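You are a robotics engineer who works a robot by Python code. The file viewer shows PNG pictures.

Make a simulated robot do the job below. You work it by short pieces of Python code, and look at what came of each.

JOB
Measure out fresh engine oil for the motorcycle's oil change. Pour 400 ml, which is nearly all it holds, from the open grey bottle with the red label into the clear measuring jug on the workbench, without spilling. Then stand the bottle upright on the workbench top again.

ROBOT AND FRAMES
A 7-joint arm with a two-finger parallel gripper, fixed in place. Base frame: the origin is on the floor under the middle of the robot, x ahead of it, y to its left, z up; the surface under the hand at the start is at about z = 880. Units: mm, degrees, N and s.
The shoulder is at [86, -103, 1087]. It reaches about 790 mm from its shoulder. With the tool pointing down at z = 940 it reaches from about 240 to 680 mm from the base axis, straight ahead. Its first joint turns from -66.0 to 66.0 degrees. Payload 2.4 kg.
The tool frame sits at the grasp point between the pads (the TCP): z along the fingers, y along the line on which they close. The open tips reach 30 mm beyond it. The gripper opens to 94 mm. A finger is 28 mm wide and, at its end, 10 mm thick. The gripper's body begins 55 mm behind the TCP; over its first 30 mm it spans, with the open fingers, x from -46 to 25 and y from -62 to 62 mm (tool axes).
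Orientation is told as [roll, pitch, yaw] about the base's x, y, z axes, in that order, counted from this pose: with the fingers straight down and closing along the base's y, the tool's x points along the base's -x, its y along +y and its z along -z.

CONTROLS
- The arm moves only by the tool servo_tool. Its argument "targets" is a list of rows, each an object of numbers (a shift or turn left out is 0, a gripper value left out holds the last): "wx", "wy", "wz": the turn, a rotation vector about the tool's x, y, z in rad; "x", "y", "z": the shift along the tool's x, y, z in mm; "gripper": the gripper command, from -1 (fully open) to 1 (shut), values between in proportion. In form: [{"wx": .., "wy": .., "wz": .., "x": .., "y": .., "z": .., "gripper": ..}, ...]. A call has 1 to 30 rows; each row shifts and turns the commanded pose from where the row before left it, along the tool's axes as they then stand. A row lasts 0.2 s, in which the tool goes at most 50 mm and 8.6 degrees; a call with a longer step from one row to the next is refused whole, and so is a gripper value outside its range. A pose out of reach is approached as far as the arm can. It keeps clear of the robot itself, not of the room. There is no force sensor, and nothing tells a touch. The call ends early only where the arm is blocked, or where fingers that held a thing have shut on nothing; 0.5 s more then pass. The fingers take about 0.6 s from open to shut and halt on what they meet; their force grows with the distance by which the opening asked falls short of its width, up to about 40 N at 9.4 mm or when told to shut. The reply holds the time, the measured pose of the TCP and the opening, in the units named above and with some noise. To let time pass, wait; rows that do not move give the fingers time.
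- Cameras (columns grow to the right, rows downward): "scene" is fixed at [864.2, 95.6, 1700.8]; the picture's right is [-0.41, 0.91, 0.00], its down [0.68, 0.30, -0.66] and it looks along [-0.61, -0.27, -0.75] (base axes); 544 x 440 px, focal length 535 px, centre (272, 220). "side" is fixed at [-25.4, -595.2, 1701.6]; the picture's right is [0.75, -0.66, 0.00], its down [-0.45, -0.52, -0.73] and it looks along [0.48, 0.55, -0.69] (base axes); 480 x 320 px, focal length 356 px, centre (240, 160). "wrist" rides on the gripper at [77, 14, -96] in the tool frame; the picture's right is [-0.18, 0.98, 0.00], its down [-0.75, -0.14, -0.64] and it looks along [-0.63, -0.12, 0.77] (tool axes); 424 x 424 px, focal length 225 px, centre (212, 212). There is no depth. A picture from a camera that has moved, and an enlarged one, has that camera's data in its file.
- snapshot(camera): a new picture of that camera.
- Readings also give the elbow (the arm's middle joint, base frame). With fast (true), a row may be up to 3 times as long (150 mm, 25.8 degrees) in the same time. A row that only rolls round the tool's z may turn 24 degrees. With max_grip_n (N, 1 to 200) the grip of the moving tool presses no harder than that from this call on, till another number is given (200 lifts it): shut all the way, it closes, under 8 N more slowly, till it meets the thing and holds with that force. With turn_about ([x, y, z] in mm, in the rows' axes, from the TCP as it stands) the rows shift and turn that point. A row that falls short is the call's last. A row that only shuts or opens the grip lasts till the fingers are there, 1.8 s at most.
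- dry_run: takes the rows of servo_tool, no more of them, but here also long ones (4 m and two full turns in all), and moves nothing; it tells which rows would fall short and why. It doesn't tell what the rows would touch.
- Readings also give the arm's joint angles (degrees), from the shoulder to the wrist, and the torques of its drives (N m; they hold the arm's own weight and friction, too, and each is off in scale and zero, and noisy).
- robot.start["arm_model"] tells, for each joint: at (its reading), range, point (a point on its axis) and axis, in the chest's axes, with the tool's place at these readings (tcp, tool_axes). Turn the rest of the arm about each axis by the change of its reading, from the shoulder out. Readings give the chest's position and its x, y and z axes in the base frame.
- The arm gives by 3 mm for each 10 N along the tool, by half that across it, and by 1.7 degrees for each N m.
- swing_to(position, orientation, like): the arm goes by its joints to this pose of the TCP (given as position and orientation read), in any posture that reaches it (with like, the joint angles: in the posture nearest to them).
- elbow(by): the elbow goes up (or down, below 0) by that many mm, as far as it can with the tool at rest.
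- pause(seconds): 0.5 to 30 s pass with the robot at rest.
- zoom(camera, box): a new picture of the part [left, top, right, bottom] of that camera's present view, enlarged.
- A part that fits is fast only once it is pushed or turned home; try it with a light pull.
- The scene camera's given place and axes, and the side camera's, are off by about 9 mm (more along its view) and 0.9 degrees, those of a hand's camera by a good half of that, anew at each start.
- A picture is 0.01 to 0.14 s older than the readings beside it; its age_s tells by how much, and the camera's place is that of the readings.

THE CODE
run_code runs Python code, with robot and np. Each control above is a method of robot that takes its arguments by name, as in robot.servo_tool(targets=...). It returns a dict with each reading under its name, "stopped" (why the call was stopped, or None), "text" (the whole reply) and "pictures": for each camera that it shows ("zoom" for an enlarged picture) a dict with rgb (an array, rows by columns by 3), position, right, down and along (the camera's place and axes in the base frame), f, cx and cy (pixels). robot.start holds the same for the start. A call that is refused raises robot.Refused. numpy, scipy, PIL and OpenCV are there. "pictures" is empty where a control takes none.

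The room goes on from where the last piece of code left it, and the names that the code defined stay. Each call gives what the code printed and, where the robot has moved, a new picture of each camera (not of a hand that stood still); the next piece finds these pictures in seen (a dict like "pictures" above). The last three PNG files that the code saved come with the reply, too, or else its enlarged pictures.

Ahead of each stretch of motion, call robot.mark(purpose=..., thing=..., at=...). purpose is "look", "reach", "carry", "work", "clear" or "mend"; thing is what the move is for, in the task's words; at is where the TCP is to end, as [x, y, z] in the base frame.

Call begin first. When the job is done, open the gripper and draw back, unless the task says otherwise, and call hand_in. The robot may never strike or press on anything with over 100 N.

Request:
begin()

```text
The code runs in /workdir/runs/start0.
t: 0.0
position: [287.0, -361.4, 1258.4]
orientation: [0.0, 0.0, 0.0]
gripper_width: 93.9
joint angles: [50.0, 2.2, 7.3, 77.3, 0.0, 95.4, -52.2]
joint torques: [-0.13, -0.01, -5.74, -4.1, 0.0, 0.04, -0.04]
elbow: [124.6, -154.5, 1408.2]
chest position: [1.3, -0.4, 1119.7]
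chest axes: [[1.0, 0.0, 0.0], [0.0, 1.0, 0.0], [0.0, 0.0, 1.0]]
at 0 s; pictures: scene, wrist, side
```

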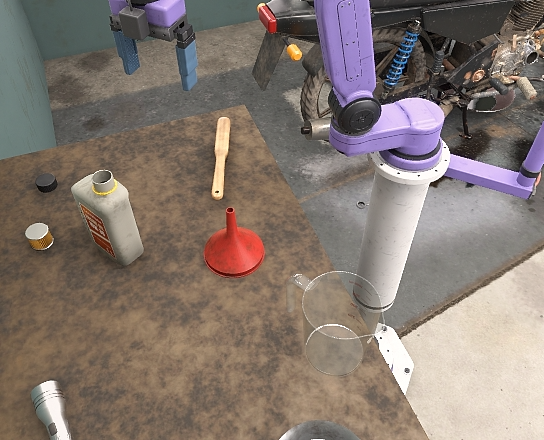

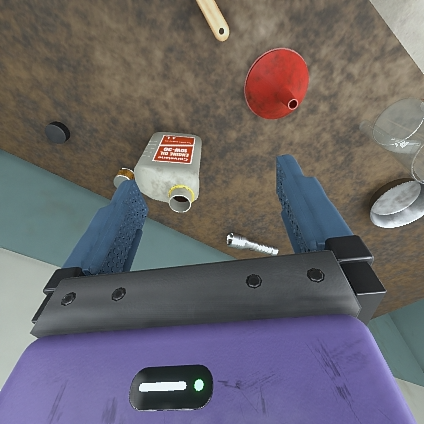

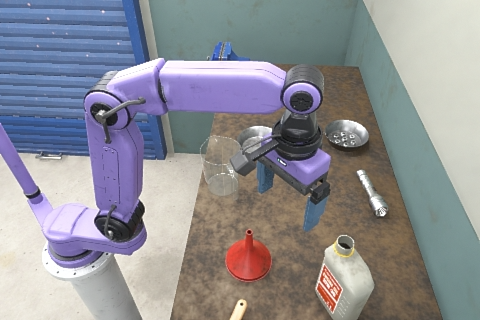

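```python
import json
from PIL import Image
print({k:v for k,v in robot.start.items() if k not in('pictures',)})
for c,p in robot.start['pictures'].items():
    print(c,{k:v for k,v in p.items() if k!='rgb'})
Z={}
Z['sb']=robot.zoom(camera='scene',box=[55,155,175,275])['pictures']['zoom']
Z['sj']=robot.zoom(camera='scene',box=[275,260,400,385])['pictures']['zoom']
Z['db']=robot.zoom(camera='side',box=[295,220,395,320])['pictures']['zoom']
for k,p in Z.items(): print(k,p['rgb'].shape,{k:v for k,v in p.items() if k!='rgb'})
```

```text
{'stopped': None, 'text': 't: 0.0\nposition: [287.0, -361.4, 1258.4]\norientation: [0.0, 0.0, 0.0]\ngripper_width: 93.9\njoint angles: [50.0, 2.2, 7.3, 77.3, 0.0, 95.4, -52.2]\njoint torques: [-0.13, -0.01, -5.74, -4.1, 0.0, 0.04, -0.04]\nelbow: [124.6, -154.5, 1408.2]\nchest position: [1.3, -0.4, 1119.7]\nchest axes: [[1.0, 0.0, 0.0], [0.0, 1.0, 0.0], [0.0, 0.0, 1.0]]', 't': 0.0, 'position': [287.0, -361.4, 1258.4], 'orientation': [0.0, 0.0, 0.0], 'gripper_width': 93.9, 'joint angles': [50.0, 2.2, 7.3, 77.3, 0.0, 95.4, -52.2], 'joint torques': [-0.13, -0.01, -5.74, -4.1, 0.0, 0.04, -0.04], 'elbow': [124.6, -154.5, 1408.2], 'chest position': [1.3, -0.4, 1119.7], 'chest axes': [[1.0, 0.0, 0.0], [0.0, 1.0, 0.0], [0.0, 0.0, 1.0]], 'arm_model': {'at': [50.0, 2.2, 7.29, 77.28, 0.0, 95.43, -52.2], 'range': [[-64.0, 64.0], [-129.0, 129.0], [-84.0, 118.0], [2.0, 147.0], [-164.0, 164.0], [-115.0, 115.0], [-172.0, 172.0]], 'point': [[0.0, 0.0, -113.0], [86.1, -102.6, -33.0], [86.1, -102.6, 0.0], [124.9, -152.6, 285.5], [175.8, -218.3, 320.0], [287.4, -362.1, 337.3], [287.4, -362.1, 274.3]], 'axis': [[0.0, 0.0, -1.0], [0.0, 0.0, -1.0], [0.7902, 0.6129, 0.0], [0.7902, 0.6129, 0.0], [0.6101, -0.7866, 0.0946], [0.7902, 0.6129, -0.0001], [0.0, -0.0001, -1.0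]], 'slides': [False, False, False, False, False, False, False], 'tcp': [287.4, -362.1, 139.3], 'tool_axes': [[-1.0, 0.0, 0.0], [0.0, 1.0, -0.0001], [0.0, -0.0001, -1.0]]}}
scene {'position': array([ 864.2,   95.6, 1700.8]), 'right': array([-0.4053,  0.9142,  0.    ]), 'down': array([ 0.6844,  0.3034, -0.663 ]), 'along': array([-0.6061, -0.2687, -0.7486]), 'f': 535.3, 'cx': 272.0, 'cy': 220.0, 'age_s': 0.112}
wrist {'position': array([ 210.6, -348.1, 1357. ]), 'right': array([1.854e-01, 9.827e-01, 6.000e-04]), 'down': array([ 0.7542, -0.1427,  0.6409]), 'along': array([ 0.6299, -0.1183, -0.7676]), 'f': 225.0, 'cx': 212.0, 'cy': 212.0, 'age_s': 0.021}
side {'position': array([ -25.4, -595.2, 1701.6]), 'right': array([ 0.7544, -0.6564,  0.    ]), 'down': array([-0.4519, -0.5194, -0.7252]), 'along': array([ 0.476 ,  0.5471, -0.6885]), 'f': 355.8, 'cx': 240.0, 'cy': 160.0, 'age_s': 0.077}
sb (440, 544, 3) {'position': array([ 864.2,   95.6, 1700.8]), 'right': array([-0.4053,  0.9142,  0.    ]), 'down': array([ 0.6844,  0.3034, -0.663 ]), 'along': array([-0.6061, -0.2687, -0.7486]), 'f': 1962.7, 'cx': 847.7, 'cy': 238.3, 'age_s': 0.112}
sj (440, 544, 3) {'position': array([ 864.2,   95.6, 1700.8]), 'right': array([-0.4053,  0.9142,  0.    ]), 'down': array([ 0.6844,  0.3034, -0.663 ]), 'along': array([-0.6061, -0.2687, -0.7486]), 'f': 1884.2, 'cx': 41.4, 'cy': -140.8, 'age_s': 0.112}
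db (320, 480, 3) {'position': array([ -25.4, -595.2, 1701.6]), 'right': array([ 0.7544, -0.6564,  0.    ]), 'down': array([-0.4519, -0.5194, -0.7252]), 'along': array([ 0.476 ,  0.5471, -0.6885]), 'f': 1138.6, 'cx': -96.0, 'cy': -192.0, 'age_s': 0.077}
at 0 s; pictures: 002_zoom.png, 003_zoom.png, 004_zoom.png
```

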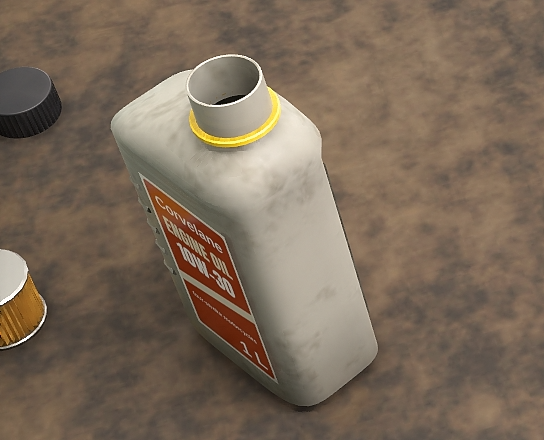

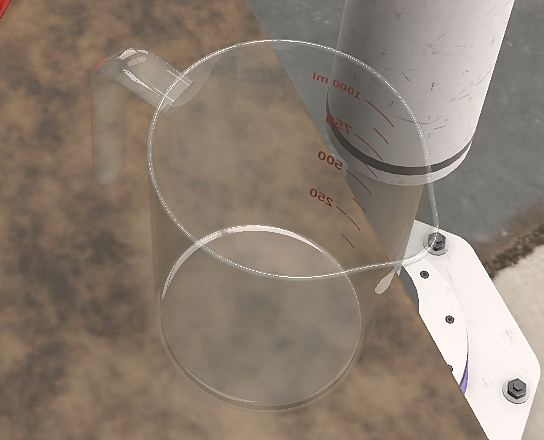

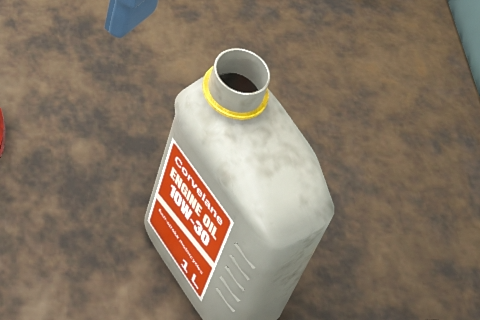

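```python
Z['dj']=robot.zoom(camera='side',box=[175,125,275,205])['pictures']['zoom']
Z['wb']=robot.zoom(camera='wrist',box=[115,118,220,223])['pictures']['zoom']
Z['wj']=robot.zoom(camera='wrist',box=[324,85,424,195])['pictures']['zoom']
for k,p in Z.items(): print(k,p['rgb'].shape,{k:v for k,v in p.items() if k!='rgb'})
```

```text
sb (440, 544, 3) {'position': array([ 864.2,   95.6, 1700.8]), 'right': array([-0.4053,  0.9142,  0.    ]), 'down': array([ 0.6844,  0.3034, -0.663 ]), 'along': array([-0.6061, -0.2687, -0.7486]), 'f': 1962.7, 'cx': 847.7, 'cy': 238.3, 'age_s': 0.112}
sj (440, 544, 3) {'position': array([ 864.2,   95.6, 1700.8]), 'right': array([-0.4053,  0.9142,  0.    ]), 'down': array([ 0.6844,  0.3034, -0.663 ]), 'along': array([-0.6061, -0.2687, -0.7486]), 'f': 1884.2, 'cx': 41.4, 'cy': -140.8, 'age_s': 0.112}
db (320, 480, 3) {'position': array([ -25.4, -595.2, 1701.6]), 'right': array([ 0.7544, -0.6564,  0.    ]), 'down': array([-0.4519, -0.5194, -0.7252]), 'along': array([ 0.476 ,  0.5471, -0.6885]), 'f': 1138.6, 'cx': -96.0, 'cy': -192.0, 'age_s': 0.077}
dj (320, 480, 3) {'position': array([ -25.4, -595.2, 1701.6]), 'right': array([ 0.7544, -0.6564,  0.    ]), 'down': array([-0.4519, -0.5194, -0.7252]), 'along': array([ 0.476 ,  0.5471, -0.6885]), 'f': 1423.2, 'cx': 300.0, 'cy': 140.0, 'age_s': 0.077}
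wb (424, 424, 3) {'position': array([ 210.6, -348.1, 1357. ]), 'right': array([1.854e-01, 9.827e-01, 6.000e-04]), 'down': array([ 0.7542, -0.1427,  0.6409]), 'along': array([ 0.6299, -0.1183, -0.7676]), 'f': 908.5, 'cx': 391.7, 'cy': 379.6, 'age_s': 0.021}
wj (424, 424, 3) {'position': array([ 210.6, -348.1, 1357. ]), 'right': array([1.854e-01, 9.827e-01, 6.000e-04]), 'down': array([ 0.7542, -0.1427,  0.6409]), 'along': array([ 0.6299, -0.1183, -0.7676]), 'f': 867.2, 'cx': -393.2, 'cy': 489.5, 'age_s': 0.021}
at 0 s; pictures: 005_zoom.png, 006_zoom.png, 007_zoom.png
```

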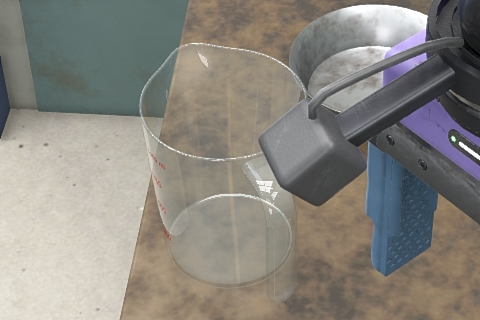

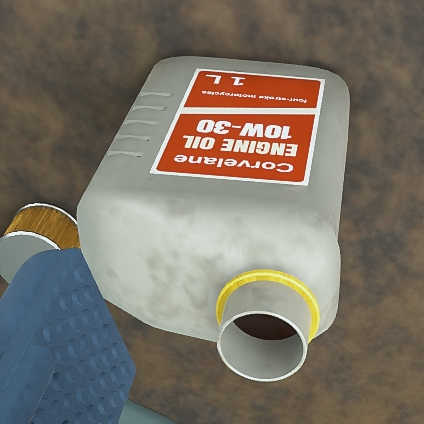

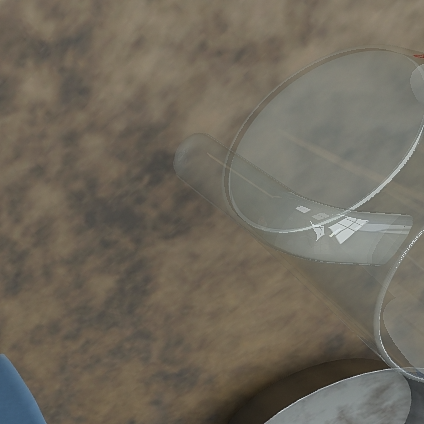

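```python
S=robot.start['pictures']
def ray(p,u,v):
    d=np.array(p['along'])+np.array(p['right'])*(u-p['cx'])/p['f']+np.array(p['down'])*(v-p['cy'])/p['f']
    return np.array(p['position'],float),d/np.linalg.norm(d)
def tri(obs):
    A=np.zeros((3,3));b=np.zeros(3);rs=[]
    for p,u,v in obs:
        o,d=ray(p,u,v);M=np.eye(3)-np.outer(d,d);A+=M;b+=M@o;rs.append((o,M))
    X=np.linalg.solve(A,b)
    return X.round(1),[round(float(np.linalg.norm(M@(X-o))),1) for o,M in rs]
def onz(p,u,v,z):
    o,d=ray(p,u,v);return (o+d*(z-o[2])/d[2])
def proj(p,X):
    d=np.array(X,float)-p['position'];z=d@p['along']
    return np.stack([p['cx']+p['f']*(d@p['right'])/z,p['cy']+p['f']*(d@p['down'])/z],-1)
print('mouth',tri([(Z['sb'],225,81),(Z['db'],241.5,71),(Z['wb'],262,346)]))
print('funnel',tri([(S['scene'],231,209.5),(S['side'],249,231),(S['wrist'],293,103.5)]))
print('jug bottom',tri([(Z['sj'],260,317),(Z['dj'],231,240),(Z['wj'],328,140)]))
print('jug top',tri([(Z['sj'],289,158),(Z['dj'],224,102)]))
Z['sf']=robot.zoom(camera='scene',box=[180,180,290,285])['pictures']['zoom']
Z['df']=robot.zoom(camera='side',box=[200,220,300,320])['pictures']['zoom']
Z['wf']=robot.zoom(camera='wrist',box=[205,15,315,125])['pictures']['zoom']
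```

```text
mouth (array([ 398.4, -426.7, 1091. ]), [9.5, 2.7, 7.2])
funnel (array([ 313.6, -239. , 1004.7]), [10.4, 0.8, 11.2])
jug bottom (array([429.7,  10.1, 878.6]), [7.3, 1.5, 7.1])
jug top (array([ 428.4,   13.5, 1021.7]), [3.0, 3.0])
at 0 s; pictures: 008_zoom.png, 009_zoom.png, 010_zoom.png
```

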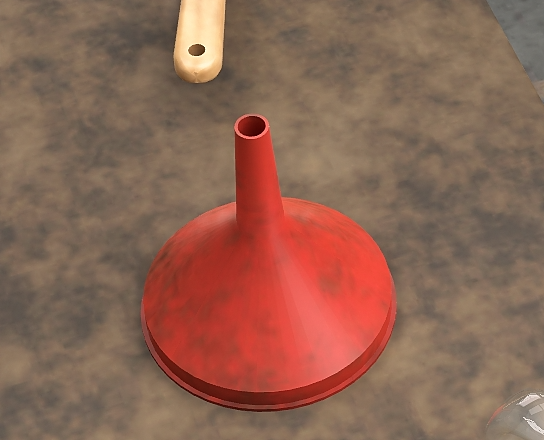

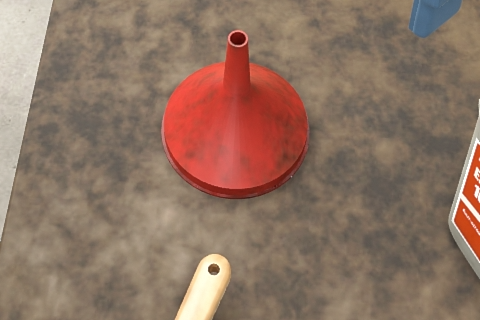

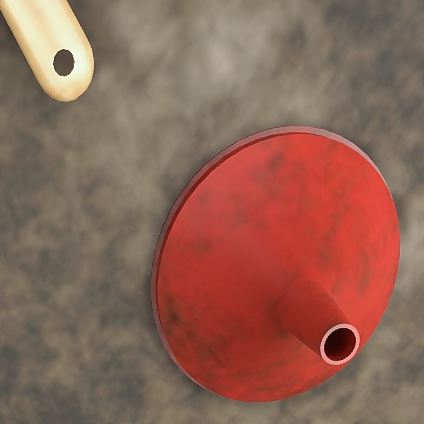

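```python
Z['sg']=robot.zoom(camera='scene',box=[95,0,215,100])['pictures']['zoom']
Z['dg']=robot.zoom(camera='side',box=[225,140,360,240])['pictures']['zoom']
Z['wg']=robot.zoom(camera='wrist',box=[40,100,380,350])['pictures']['zoom']
```

```text
at 0 s; pictures: 011_zoom.png, 012_zoom.png, 013_zoom.png
```

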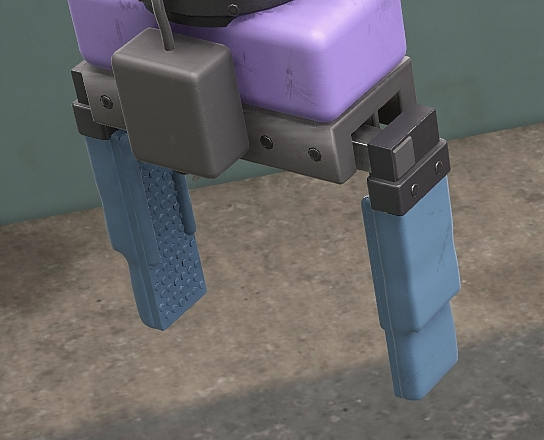

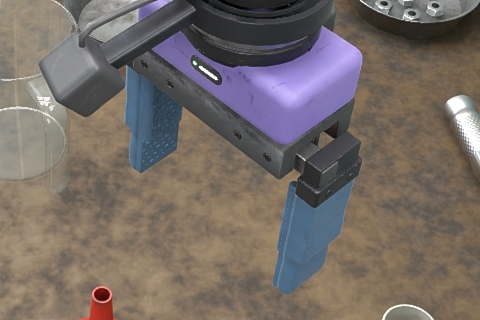

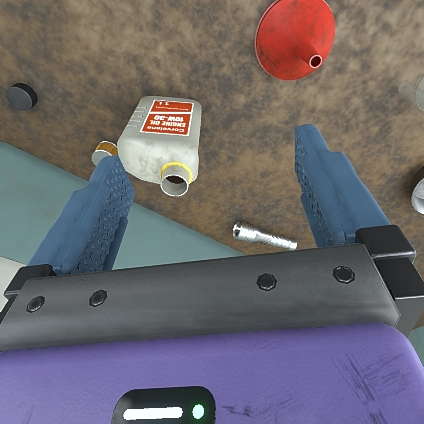

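```python
Z['sb2']=robot.zoom(camera='scene',box=[65,195,155,268])['pictures']['zoom']
Z['db2']=robot.zoom(camera='side',box=[300,258,380,320])['pictures']['zoom']
Z['wb2']=robot.zoom(camera='wrist',box=[133,124,207,198])['pictures']['zoom']
```

```text
at 0 s; pictures: 014_zoom.png, 015_zoom.png, 016_zoom.png
```

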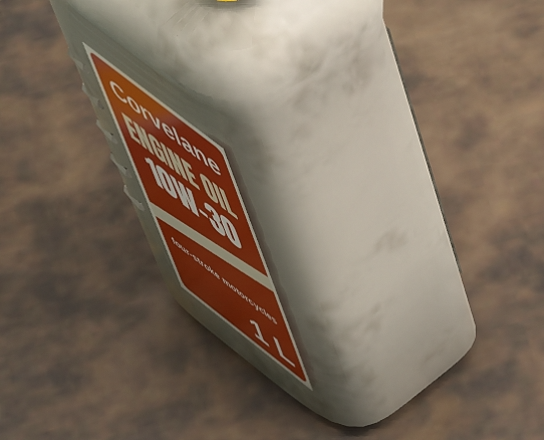

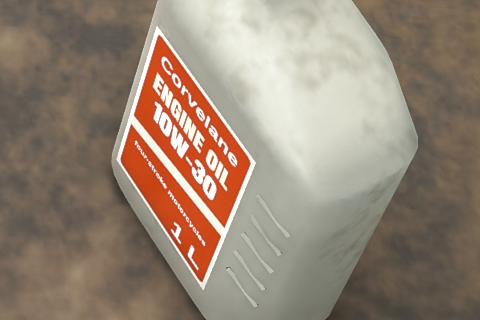

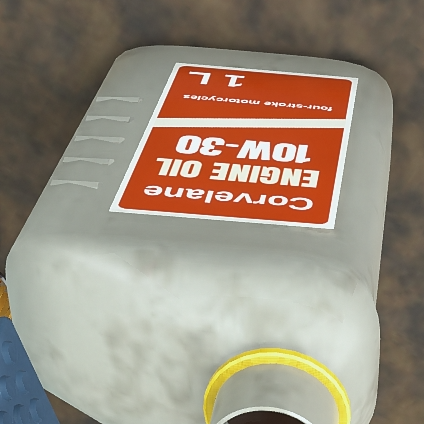

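```python
from scipy.optimize import least_squares
from scipy.spatial.transform import Rotation as Rot
R0=np.diag([-1.,1,-1])
def Rtool(rpy): return Rot.from_euler('xyz',rpy,degrees=True).as_matrix()@R0
def corr(p,c):
    B=np.stack([p['right'],p['down'],p['along']],1)
    B2=B@Rot.from_rotvec(np.radians(c[3:6])).as_matrix()
    q=dict(p);q['position']=np.array(p['position'])+B@c[:3];q['right'],q['down'],q['along']=B2.T
    return q
ci={'s':0,'d':1,'w':2}
pts={'mouth':[('sb',225,81),('db',241.5,71),('wb',262,346)],
 'ftip':[('sf',252,126),('df',237.5,38),('wf',339.5,344)],
 'hole':[('sf',197,50),('df',213.5,269),('wf',64,62)]}
known=[('sg',184.5,311,[287,-408.4,1228.4]),('sg',437,380,[287,-305.4,1228.9]),('dg',159,160,[287,-314.4,1228.4]),('dg',306,279,[287,-417.4,1228.9])]
circ={'fbase':[('sf',[(141,318),(155,362),(200,398),(262,411),(330,397),(380,358),(397,310),(382,250),(340,210)]),
  ('df',[(162,128),(175,168),(205,191),(238,198),(275,189),(300,165),(310,130)]),
  ('wf',[(151,290),(165,225),(210,163),(260,133),(305,125),(350,139),(158,335),(190,381)])],
 'jtop':[('sj',[(150,152),(160,106),(195,65),(240,45),(280,40),(330,48),(380,76),(415,120),(165,210),(200,248),(250,273),(295,277)]),
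  ('dj',[(141,106),(152,133),(185,154),(222,159),(255,154),(230,48),(270,57),(298,78)])],
 'jbot':[('sj',[(158,315),(172,362),(210,398),(265,412),(320,396),(352,360)]),
  ('dj',[(170,245),(187,275),(230,288),(265,280)]),
  ('wj',[(224,180),(235,136),(275,88),(325,57),(375,47)])],
 'mouthc':[('sb',[(187,86),(200,64),(232,54),(256,62),(263,77),(250,98),(220,108),(196,102)]),
  ('db',[(213,68),(222,52),(240,48),(262,57),(270,76),(261,91),(244,94),(222,85)]),
  ('wb',[(217,343),(230,318),(260,310),(293,321),(308,349),(295,374),(265,382),(232,370)])]}
lab=[('db2',157,26,-1,0,1),('wb2',334,229,-1,0,1),('db2',257,162,-1,1,1),('wb2',109,211,-1,1,1),('db2',117,159,-1,0,0),('wb2',358,78,-1,0,0),('db2',203,289,-1,1,0),('wb2',176,63,-1,1,0),
 ('sb2',84,43,1,1,1),('sb2',222,144,1,0,1),('sb2',311,390,1,0,0),('sb2',181,283,1,1,0)]
names=dict(mouth=[398,-427,1091],ftip=[313,-239,1004],hole=[240,-355,890],fb=[882,60],jug=[429,12,1021,60,55],mr=[18],lab=[100,30,15,-50,900,1000],tz=[880])
def unpack(x):
    C=x[:18].reshape(3,6);o={};i=18
    for k,v in names.items(): o[k]=x[i:i+len(v)];i+=len(v)
    return C,o
def res(x):
    C,o=unpack(x);r=[]
    cam=lambda k:corr(Z[k],C[ci[k[0]]])
    for i,s in enumerate([1,1,.6]): r+=list(C[i]/(np.array([5,5,8,.55,.55,.55])*s))
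    for n,ob in pts.items():
        for k,u,v in ob: r+=list((proj(cam(k),o[n])-[u,v])/1.5)
    for k,u,v,X in known: r+=list((proj(cam(k),X)-[u,v])/4)
    cs={'fbase':(o['ftip'][:2],o['fb'][0],o['fb'][1]),'jtop':(o['jug'][:2],o['jug'][2],o['jug'][3]),'jbot':(o['jug'][:2],o['tz'][0]+1,o['jug'][4]),'mouthc':(o['mouth'][:2],o['mouth'][2],o['mr'][0])}
    for n,ob in circ.items():
        c,z,rad=cs[n]
        for k,l in ob:
            q=cam(k)
            for u,v in l: r.append((np.linalg.norm(onz(q,u,v,z)[:2]-c)-rad)/1.0)
    a,h,u0,u1,z0,z1=o['lab'];e=np.array([np.cos(np.radians(a)),np.sin(np.radians(a))]);n=np.array([e[1],-e[0]])
    for k,u,v,s,iu,iz in lab:
        X=np.r_[o['mouth'][:2]+e*[u0,u1][iu]+n*s*h,[z0,z1][iz]]
        r+=list((proj(cam(k),X)-[u,v])/2.5)
    r.append((o['tz'][0]-880)/5);r.append((o['fb'][0]-o['tz'][0]-1.5)/1.5)
    return np.array(r)
x0=np.r_[np.zeros(18),np.concatenate(list(names.values()))].astype(float)
sol=least_squares(res,x0);C,o=unpack(sol.x)
np.set_printoptions(precision=2,suppress=True,linewidth=150)
print(C,o,sol.cost,len(sol.fun));print(sol.fun)
sd=np.sqrt(np.diag(np.linalg.inv(sol.jac.T@sol.jac)));print(unpack(sd))
```

```text
[[-2.83 -7.76 -1.65 -0.48 -0.61 -0.17]
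 [ 3.73  4.11  4.07  0.17 -0.03  0.13]
 [ 4.65 -3.19 -7.1   0.2  -0.34 -0.11]] {'mouth': array([ 401.02, -430.66, 1088.37]), 'ftip': array([ 314.35, -242.9 , 1003.8 ]), 'hole': array([ 213.53, -331.34,  918.24]), 'fb': array([882.35,  60.25]), 'jug': array([ 429.46,    4.37, 1024.86,   58.59,   48.46]), 'mr': array([17.21]), 'lab': array([  74.34,   30.69,   10.29,  -54.96,  901.67, 1016.31]), 'tz': array([879.15])} 30.41208754769719 153
[-0.57 -1.55 -0.21 -0.87 -1.11 -0.31  0.75  0.82  0.51  0.31 -0.06  0.24  1.55 -1.06 -1.48  0.61 -1.03 -0.34 -0.41 -0.25  0.1  -0.07  0.8   0.39
  0.5   0.5   0.58  0.07  1.35 -0.08  0.76 -0.27  0.62  0.43 -0.01  0.27  0.48 -0.04  0.01 -0.32  0.19  0.53 -0.37 -0.24 -0.65  0.54  0.76  0.75
  0.86  0.49 -0.98  0.    3.62 -0.94 -0.31  0.05  0.52  0.56 -0.65 -0.93 -0.59 -0.82 -0.95 -0.69 -0.01 -0.04 -0.23 -0.35 -0.81 -0.7  -0.32 -0.23
  0.22  0.69  0.41  0.03  0.53  0.77  0.76 -0.72  0.04 -0.11  0.3  -0.13 -0.22  0.57 -0.45 -0.62  0.06  0.49  0.67  0.18 -0.45 -0.57 -0.86 -0.34
  0.12  0.3  -0.96  0.39  0.35  0.35  0.27 -0.71  0.04  0.15 -0.31 -0.08  0.51  0.23 -0.46  0.38 -0.35 -0.03  0.96  0.02 -0.26 -0.45  0.39  0.13
  0.03 -0.31 -0.17 -0.28  0.17  0.24  0.17  0.13 -0.11 -0.54 -0.29 -0.64 -0.19  0.01 -0.15  0.01 -0.06 -0.43  0.32  0.07 -0.25 -0.03  0.18 -0.7
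 -1.2   0.05  1.28  0.61 -0.4   0.37  0.51 -0.17  1.14]
(array([[3.1 , 2.98, 5.23, 0.17, 0.18, 0.2 ],
       [2.65, 2.33, 4.08, 0.18, 0.2 , 0.2 ],
       [1.44, 1.57, 1.69, 0.19, 0.18, 0.2 ]]), {'mouth': array([1.38, 1.26, 1.44]), 'ftip': array([1.4 , 1.42, 1.97]), 'hole': array([1.46, 1.34, 2.66]), 'fb': array([2.63, 0.45]), 'jug': array([2.08, 2.52, 1.96, 0.44, 0.61]), 'mr': array([0.23]), 'lab': array([0.45, 0.5 , 0.56, 0.69, 2.71, 1.97]), 'tz': array([2.66])})
at 0 s; pictures: none, as the robot has not moved
```

```python
import cv2
cam=lambda k:corr(Z[k],C[ci[k[0]]])
a=np.radians(o['lab'][0]);e=np.array([np.cos(a),np.sin(a),0]);n=np.array([e[1],-e[0],0]);ez=np.array([0,0,1.])
M0=o['mouth'].copy()
def rrect(u0,u1,h,r):
    P=[]
    for (cu,cn,a0) in [(u1-r,h-r,0),(u0+r,h-r,90),(u0+r,-h+r,180),(u1-r,-h+r,270)]:
        for t in np.linspace(a0,a0+90,7): P.append([cu+r*np.cos(np.radians(t)),cn+r*np.sin(np.radians(t))])
    return np.array(P)
def draw(img,q,X,col,sc=1,closed=True):
    cv2.polylines(img,[np.round(proj(q,X)*sc*16).astype(np.int32)],closed,col,1,cv2.LINE_AA,4)
for k in ['sb','db','wb']:
    q=cam(k);img=cv2.resize(Z[k]['rgb'],None,fx=2,fy=2,interpolation=cv2.INTER_CUBIC)
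    for z,col in [(882,(0,255,0)),(1035,(0,255,255))]:
        P=rrect(-83,25,30.3,12);X=np.r_[M0[:2],z]+P[:,:1]*e+P[:,1:]*n
        draw(img,q,X,col,2)
    t=np.linspace(0,2*np.pi,40)
    for z,r in [(1088.4,17.2),(1064,21)]:
        draw(img,q,np.c_[M0[0]+r*np.cos(t),M0[1]+r*np.sin(t),z+0*t],(255,0,255),2)
    Image.fromarray(img).save(f'ov_{k}.png')
```

```text
at 0 s; pictures: ov_sb.png, ov_db.png, ov_wb.png
```

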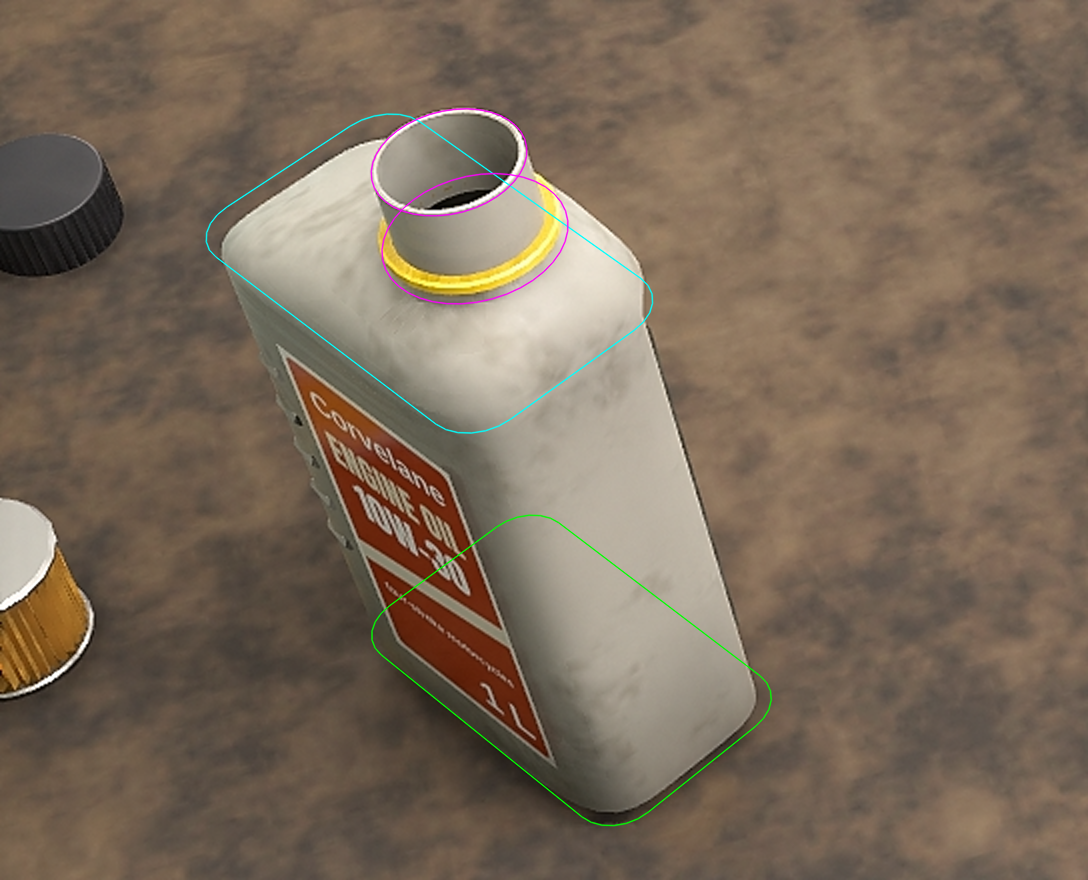

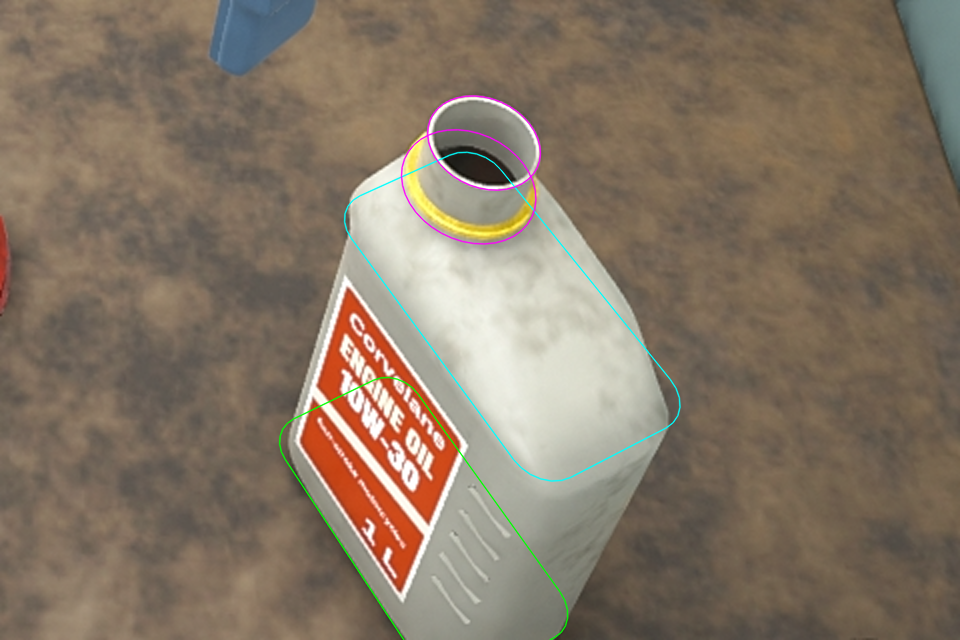

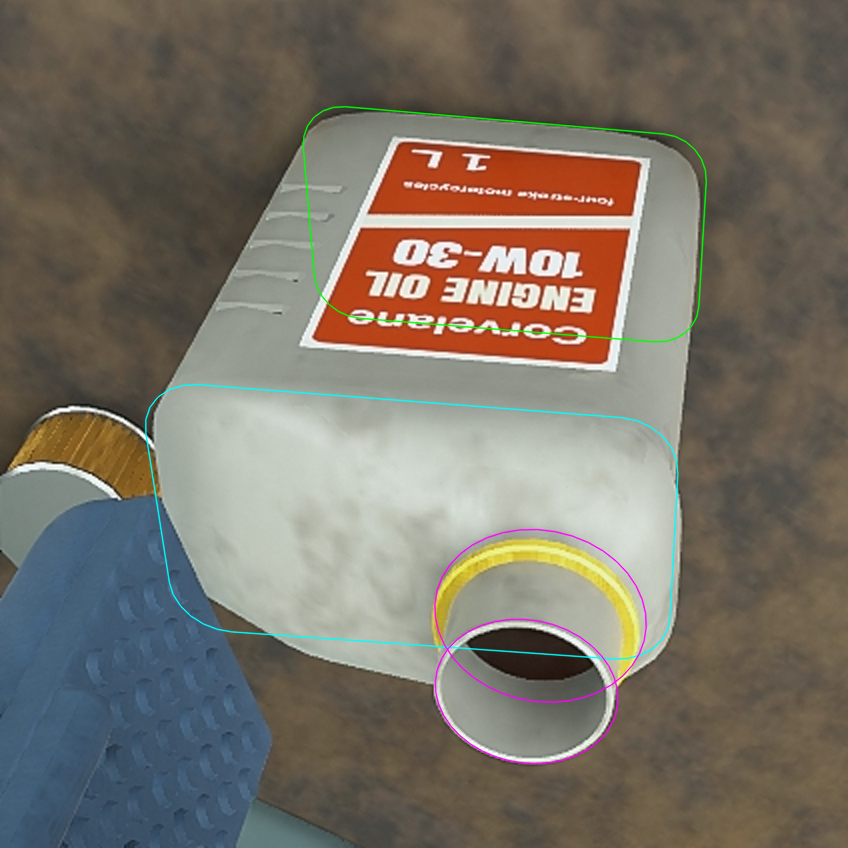

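```python
print('handle top',tri([(cam('sj'),122,62),(cam('dj'),272,197)]))
print('handle end',tri([(cam('sj'),106,175),(cam('dj'),281,292),(cam('wj'),197,158)]))
print('spout',onz(cam('sj'),434,250,1025),onz(cam('dj'),183,45,1025))
cs=corr(S['scene'],C[0]);cd=corr(S['side'],C[1]);cw=corr(S['wrist'],C[2])
print('filter',tri([(cs,37,231),(cw,123,181)]),'cap',tri([(cs,45,180),(cw,55,133)]))
AM=robot.start['arm_model'];CH=np.array(robot.start['chest position'])
def fk(q,allp=False):
    T=np.eye(4);P=[]
    for i in range(7):
        ax=np.array(AM['axis'][i]);ax/=np.linalg.norm(ax);p=np.array(AM['point'][i])
        P.append(T[:3,:3]@p+T[:3,3]+CH)
        R=Rot.from_rotvec(ax*np.radians(q[i]-AM['at'][i])).as_matrix()
        A=np.eye(4);A[:3,:3]=R;A[:3,3]=p-R@p;T=T@A
    pos=T[:3,:3]@np.array(AM['tcp'])+T[:3,3]+CH;R=T[:3,:3]@np.array(AM['tool_axes']).T
    return (pos,R,np.array(P)) if allp else (pos,R)
def rows_from(p,R,poses,grips=None):
    rows=[]
    for i,(p2,R2) in enumerate(poses):
        d=R.T@(p2-p);w=Rot.from_matrix(R.T@R2).as_rotvec()
        r=dict(x=float(d[0]),y=float(d[1]),z=float(d[2]),wx=float(w[0]),wy=float(w[1]),wz=float(w[2]))
        if grips is not None and grips[i] is not None: r['gripper']=float(grips[i])
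        rows.append(r);p,R=p2,R2
    return rows
# bottle frame: origin mouth centre, X = e (toward neck side), Z up
def Rb(az,th): return Rot.from_euler('ZY',[az,th],degrees=True).as_matrix()
def grasp_in_b(phi,u,z):
    f=np.radians(phi);tz=np.array([np.cos(f),0,-np.sin(f)]);ty=np.array([0,1.,0]);tx=np.cross(ty,tz)
    return np.array([u,0,z-M0[2]]),np.stack([tx,ty,tz],1)
AZ0=o['lab'][0];J=o['jug'][:3].copy();LIP=np.array([16.,0,0])
def tool_from_lip(lip,az,th,g):
    B=Rb(az,th);return lip+B@(g[0]-LIP),B@g[1]
p0=np.array(robot.start['position']);Rs=Rtool(robot.start['orientation'])
for phi in (40,50,60):
  for az in (90,120):
    g=grasp_in_b(phi,-45,1000);L0=M0+Rb(AZ0,0)@LIP
    pg,Rg=tool_from_lip(L0,AZ0,0,g)
    ee=Rb(az,0)[:,0]
    poses=[(pg-Rg[:,2]*95,Rg),(pg,Rg),(pg+[0,0,80],Rg),tool_from_lip(J-ee*100+[0,0,130],az,35,g),tool_from_lip(J-ee*20+[0,0,50],az,70,g),tool_from_lip(J-ee*20+[0,0,30],az,90,g),tool_from_lip(J-ee*20+[0,0,30],az,110,g)]
    r=robot.dry_run(targets=rows_from(p0,Rs,poses));print(phi,az,r['text'])
```

```text
handle top (array([ 403.8,  -80. , 1009.9]), [1.5, 1.5])
handle end (array([406.7, -83.7, 916.2]), [2.3, 1.8, 2.5])
spout [ 448.21   74.13 1025.  ] [ 445.8    73.07 1025.  ]
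filter (array([ 442.7, -605.6,  907.5]), [2.3, 2.3]) cap (array([ 313.4, -702.6,  891.9]), [0.9, 0.9])
40 90 would fall short: row 1, 2, 3 (row 1: joint 1, 6 at its end (1 is at the shoulder); short by 73.0 mm and 23.0 degrees; another posture of the arm reaches the last pose)
40 120 would fall short: row 1, 2, 3, 4 (row 1: joint 1, 6 at its end (1 is at the shoulder); short by 73.0 mm and 23.0 degrees; another posture of the arm reaches the last pose)
50 90 would fall short: row 1, 2, 3 (row 1: joint 1, 6 at its end (1 is at the shoulder); short by 54.0 mm and 16.0 degrees; another posture of the arm reaches the last pose)
50 120 would fall short: row 1, 2, 3 (row 1: joint 1, 6 at its end (1 is at the shoulder); short by 54.0 mm and 16.0 degrees; another posture of the arm reaches the last pose)
60 90 would fall short: row 1, 2, 3 (row 1: joint 6 at its end (1 is at the shoulder); short by 31.0 mm and 10.0 degrees; another posture of the arm reaches the last pose)
60 120 would fall short: row 1, 2, 3 (row 1: joint 6 at its end (1 is at the shoulder); short by 31.0 mm and 10.0 degrees; another posture of the arm reaches the last pose)
at 0 s; pictures: scene, wrist, side
```

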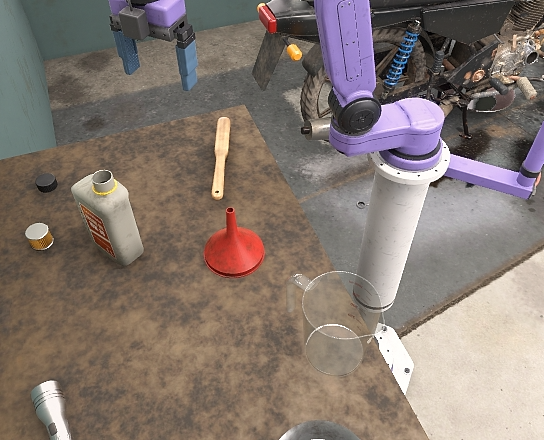

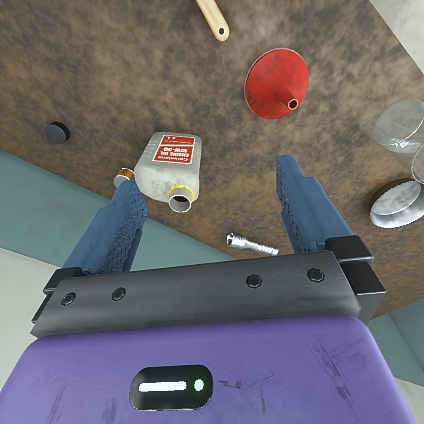

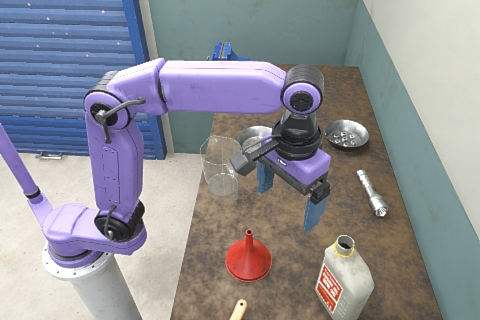

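```python
def grasp_front(phi,u,z,camup):
    f=np.radians(phi);tz=np.array([-np.cos(f),0,-np.sin(f)]);ty=np.array([0,1.,0])*(1 if camup else -1);tx=np.cross(ty,tz)
    return np.array([u,0,z-M0[2]]),np.stack([tx,ty,tz],1)
def Bmat(az,th,psi):  # tilt toward world azimuth az; psi = low side's direction in the bottle frame
    return Rot.from_euler('ZYZ',[az,th,-psi],degrees=True).as_matrix()
def tfl(lip,az,th,psi,g):
    B=Bmat(az,th,psi);l=16*np.array([np.cos(np.radians(psi)),np.sin(np.radians(psi)),0])
    return lip+B@(g[0]-l),B@g[1]
def tfm(m,B,g): return m+B@g[0],B@g[1]
for camup in (False,True):
 for phi in ((15,25,35,45) if not camup else (5,15)):
  g=grasp_front(phi,-18,975,camup)
  pg,Rg=tfm(M0,Rb(AZ0,0),g)
  for az in (0,30,60,90,120):
    psi=-90
    ee=Rb(az,0)[:,0]
    poses=[(pg-Rg[:,2]*100,Rg),(pg,Rg),(pg+[0,0,80],Rg),tfl(J-ee*100+[0,-50,170],az,35,psi,g),tfl(J-ee*20+[0,0,50],az,78,psi,g),tfl(J-ee*20+[0,0,30],az,95,psi,g),tfl(J-ee*20+[0,0,30],az,120,psi,g)]
    r=robot.dry_run(targets=rows_from(p0,Rs,poses));print(camup,phi,az,r['text'])
print(r.keys())
```

```text
False 15 0 every row is in reach
False 15 30 would fall short: row 4, 5 (row 4: joint 1, 4 at its end (1 is at the shoulder); short by 29.0 mm and 5.0 degrees; another posture of the arm reaches the last pose)
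False 15 60 would fall short: row 4, 5, 7 (row 4: joint 4, 5 at its end (1 is at the shoulder); short by 82.0 mm and 28.0 degrees; another posture of the arm reaches the last pose)
False 15 90 would fall short: row 4, 5, 6, 7 (row 4: joint 4, 5 at its end (1 is at the shoulder); short by 99.0 mm and 46.0 degrees; another posture of the arm reaches the last pose)
False 15 120 would fall short: row 4, 5, 6, 7 (row 4: joint 1, 5 at its end (1 is at the shoulder); short by 122.0 mm and 58.0 degrees; another posture of the arm reaches the last pose)
False 25 0 every row is in reach
False 25 30 every row is in reach
False 25 60 would fall short: row 4, 5 (row 4: joint 4, 5 at its end (1 is at the shoulder); short by 55.0 mm and 18.0 degrees; another posture of the arm reaches the last pose)
False 25 90 would fall short: row 4, 5, 6, 7 (row 4: joint 4, 5 at its end (1 is at the shoulder); short by 83.0 mm and 39.0 degrees; another posture of the arm reaches the last pose)
False 25 120 would fall short: row 4, 5, 6, 7 (row 4: joint 1, 5 at its end (1 is at the shoulder); short by 106.0 mm and 51.0 degrees; another posture of the arm reaches the last pose)
False 35 0 would fall short: row 7 (row 7: joint 6 at its end (1 is at the shoulder); short by 12.0 mm and 6.0 degrees; no clear posture reaches the last pose from here; it does with the tool turned by [11.0, -9.0, -6.0] degrees about the base axes)
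False 35 30 every row is in reach
False 35 60 every row is in reach
False 35 90 every row is in reach
False 35 120 would fall short: row 4, 5, 6, 7 (row 4: joint 1, 5 at its end (1 is at the shoulder); short by 82.0 mm and 39.0 degrees; another posture of the arm reaches the last pose)
False 45 0 would fall short: row 7 (row 7: joint 6 at its end (1 is at the shoulder); short by 30.0 mm and 15.0 degrees; no clear posture reaches the last pose from here; it does with the tool turned by [12.0, -7.0, 5.0] degrees about the base axes)
False 45 30 every row is in reach
False 45 60 every row is in reach
False 45 90 every row is in reach
False 45 120 would fall short: row 4, 5 (row 4: joint 1, 5 at its end (1 is at the shoulder); short by 45.0 mm and 22.0 degrees; another posture of the arm reaches the last pose)
True 5 0 every row is in reach
True 5 30 would fall short: row 4, 5, 6, 7 (row 4: joint 1, 4 at its end (1 is at the shoulder); short by 44.0 mm and 8.0 degrees; another posture of the arm reaches the last pose)
True 5 60 would fall short: row 4, 5, 6, 7 (row 4: joint 1, 4 at its end (1 is at the shoulder); short by 89.0 mm and 30.0 degrees; another posture of the arm reaches the last pose)
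True 5 90 would fall short: row 4, 5, 6, 7 (row 4: joint 1, 4, 5 at its end (1 is at the shoulder); short by 66.0 mm and 32.0 degrees; another posture of the arm reaches the last pose)
True 5 120 would fall short: row 4, 5, 6, 7 (row 4: joint 1, 5 at its end (1 is at the shoulder); short by 133.0 mm and 63.0 degrees; another posture of the arm reaches the last pose)
True 15 0 every row is in reach
True 15 30 every row is in reach
True 15 60 would fall short: row 4, 5 (row 4: joint 1, 4 at its end (1 is at the shoulder); short by 79.0 mm and 27.0 degrees; another posture of the arm reaches the last pose)
True 15 90 would fall short: row 4, 5, 6, 7 (row 4: joint 1, 4, 5 at its end (1 is at the shoulder); short by 48.0 mm and 24.0 degrees; another posture of the arm reaches the last pose)
True 15 120 would fall short: row 4, 5, 6, 7 (row 4: joint 1, 5 at its end (1 is at the shoulder); short by 119.0 mm and 58.0 degrees; another posture of the arm reaches the last pose)
dict_keys(['stopped', 'text', 'would fall short', 'pictures'])
at 0 s; pictures: scene, wrist, side
```

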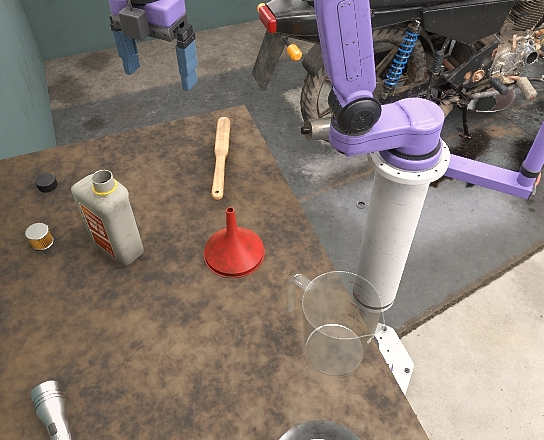

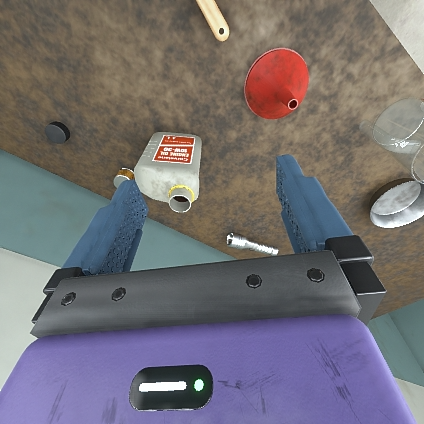

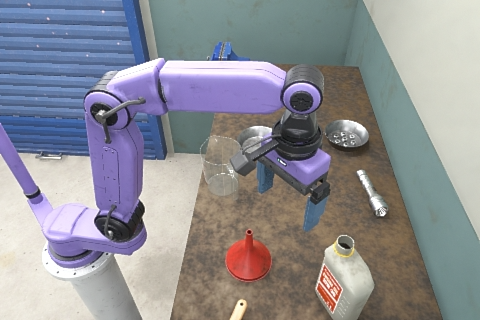

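```python
JB=[298,280,388,378]
Z['sj0']=robot.zoom(camera='scene',box=JB)['pictures']['zoom']
JB2=[305,272,395,345]
Z['sj1']=robot.zoom(camera='scene',box=JB2)['pictures']['zoom']
Z['ss']=robot.zoom(camera='scene',box=[300,60,460,190])['pictures']['zoom']
q=cam('ss');img=cv2.resize(Z['ss']['rgb'],None,fx=2,fy=2)
t=np.linspace(0,2*np.pi,80)
for z in (1010,1050):
    draw(img,q,np.c_[87+45*np.cos(t),-103+45*np.sin(t),z+0*t],(255,255,0),2)
Image.fromarray(img).save('sh.png')
Image.fromarray(cv2.resize(Z['sj0']['rgb'],None,fx=2,fy=2,interpolation=cv2.INTER_CUBIC)).save('j0.png')
Image.fromarray(cv2.resize(Z['sj1']['rgb'],None,fx=2,fy=2,interpolation=cv2.INTER_CUBIC)).save('j1.png')
```

```text
at 0 s; pictures: sh.png, j0.png, j1.png
```

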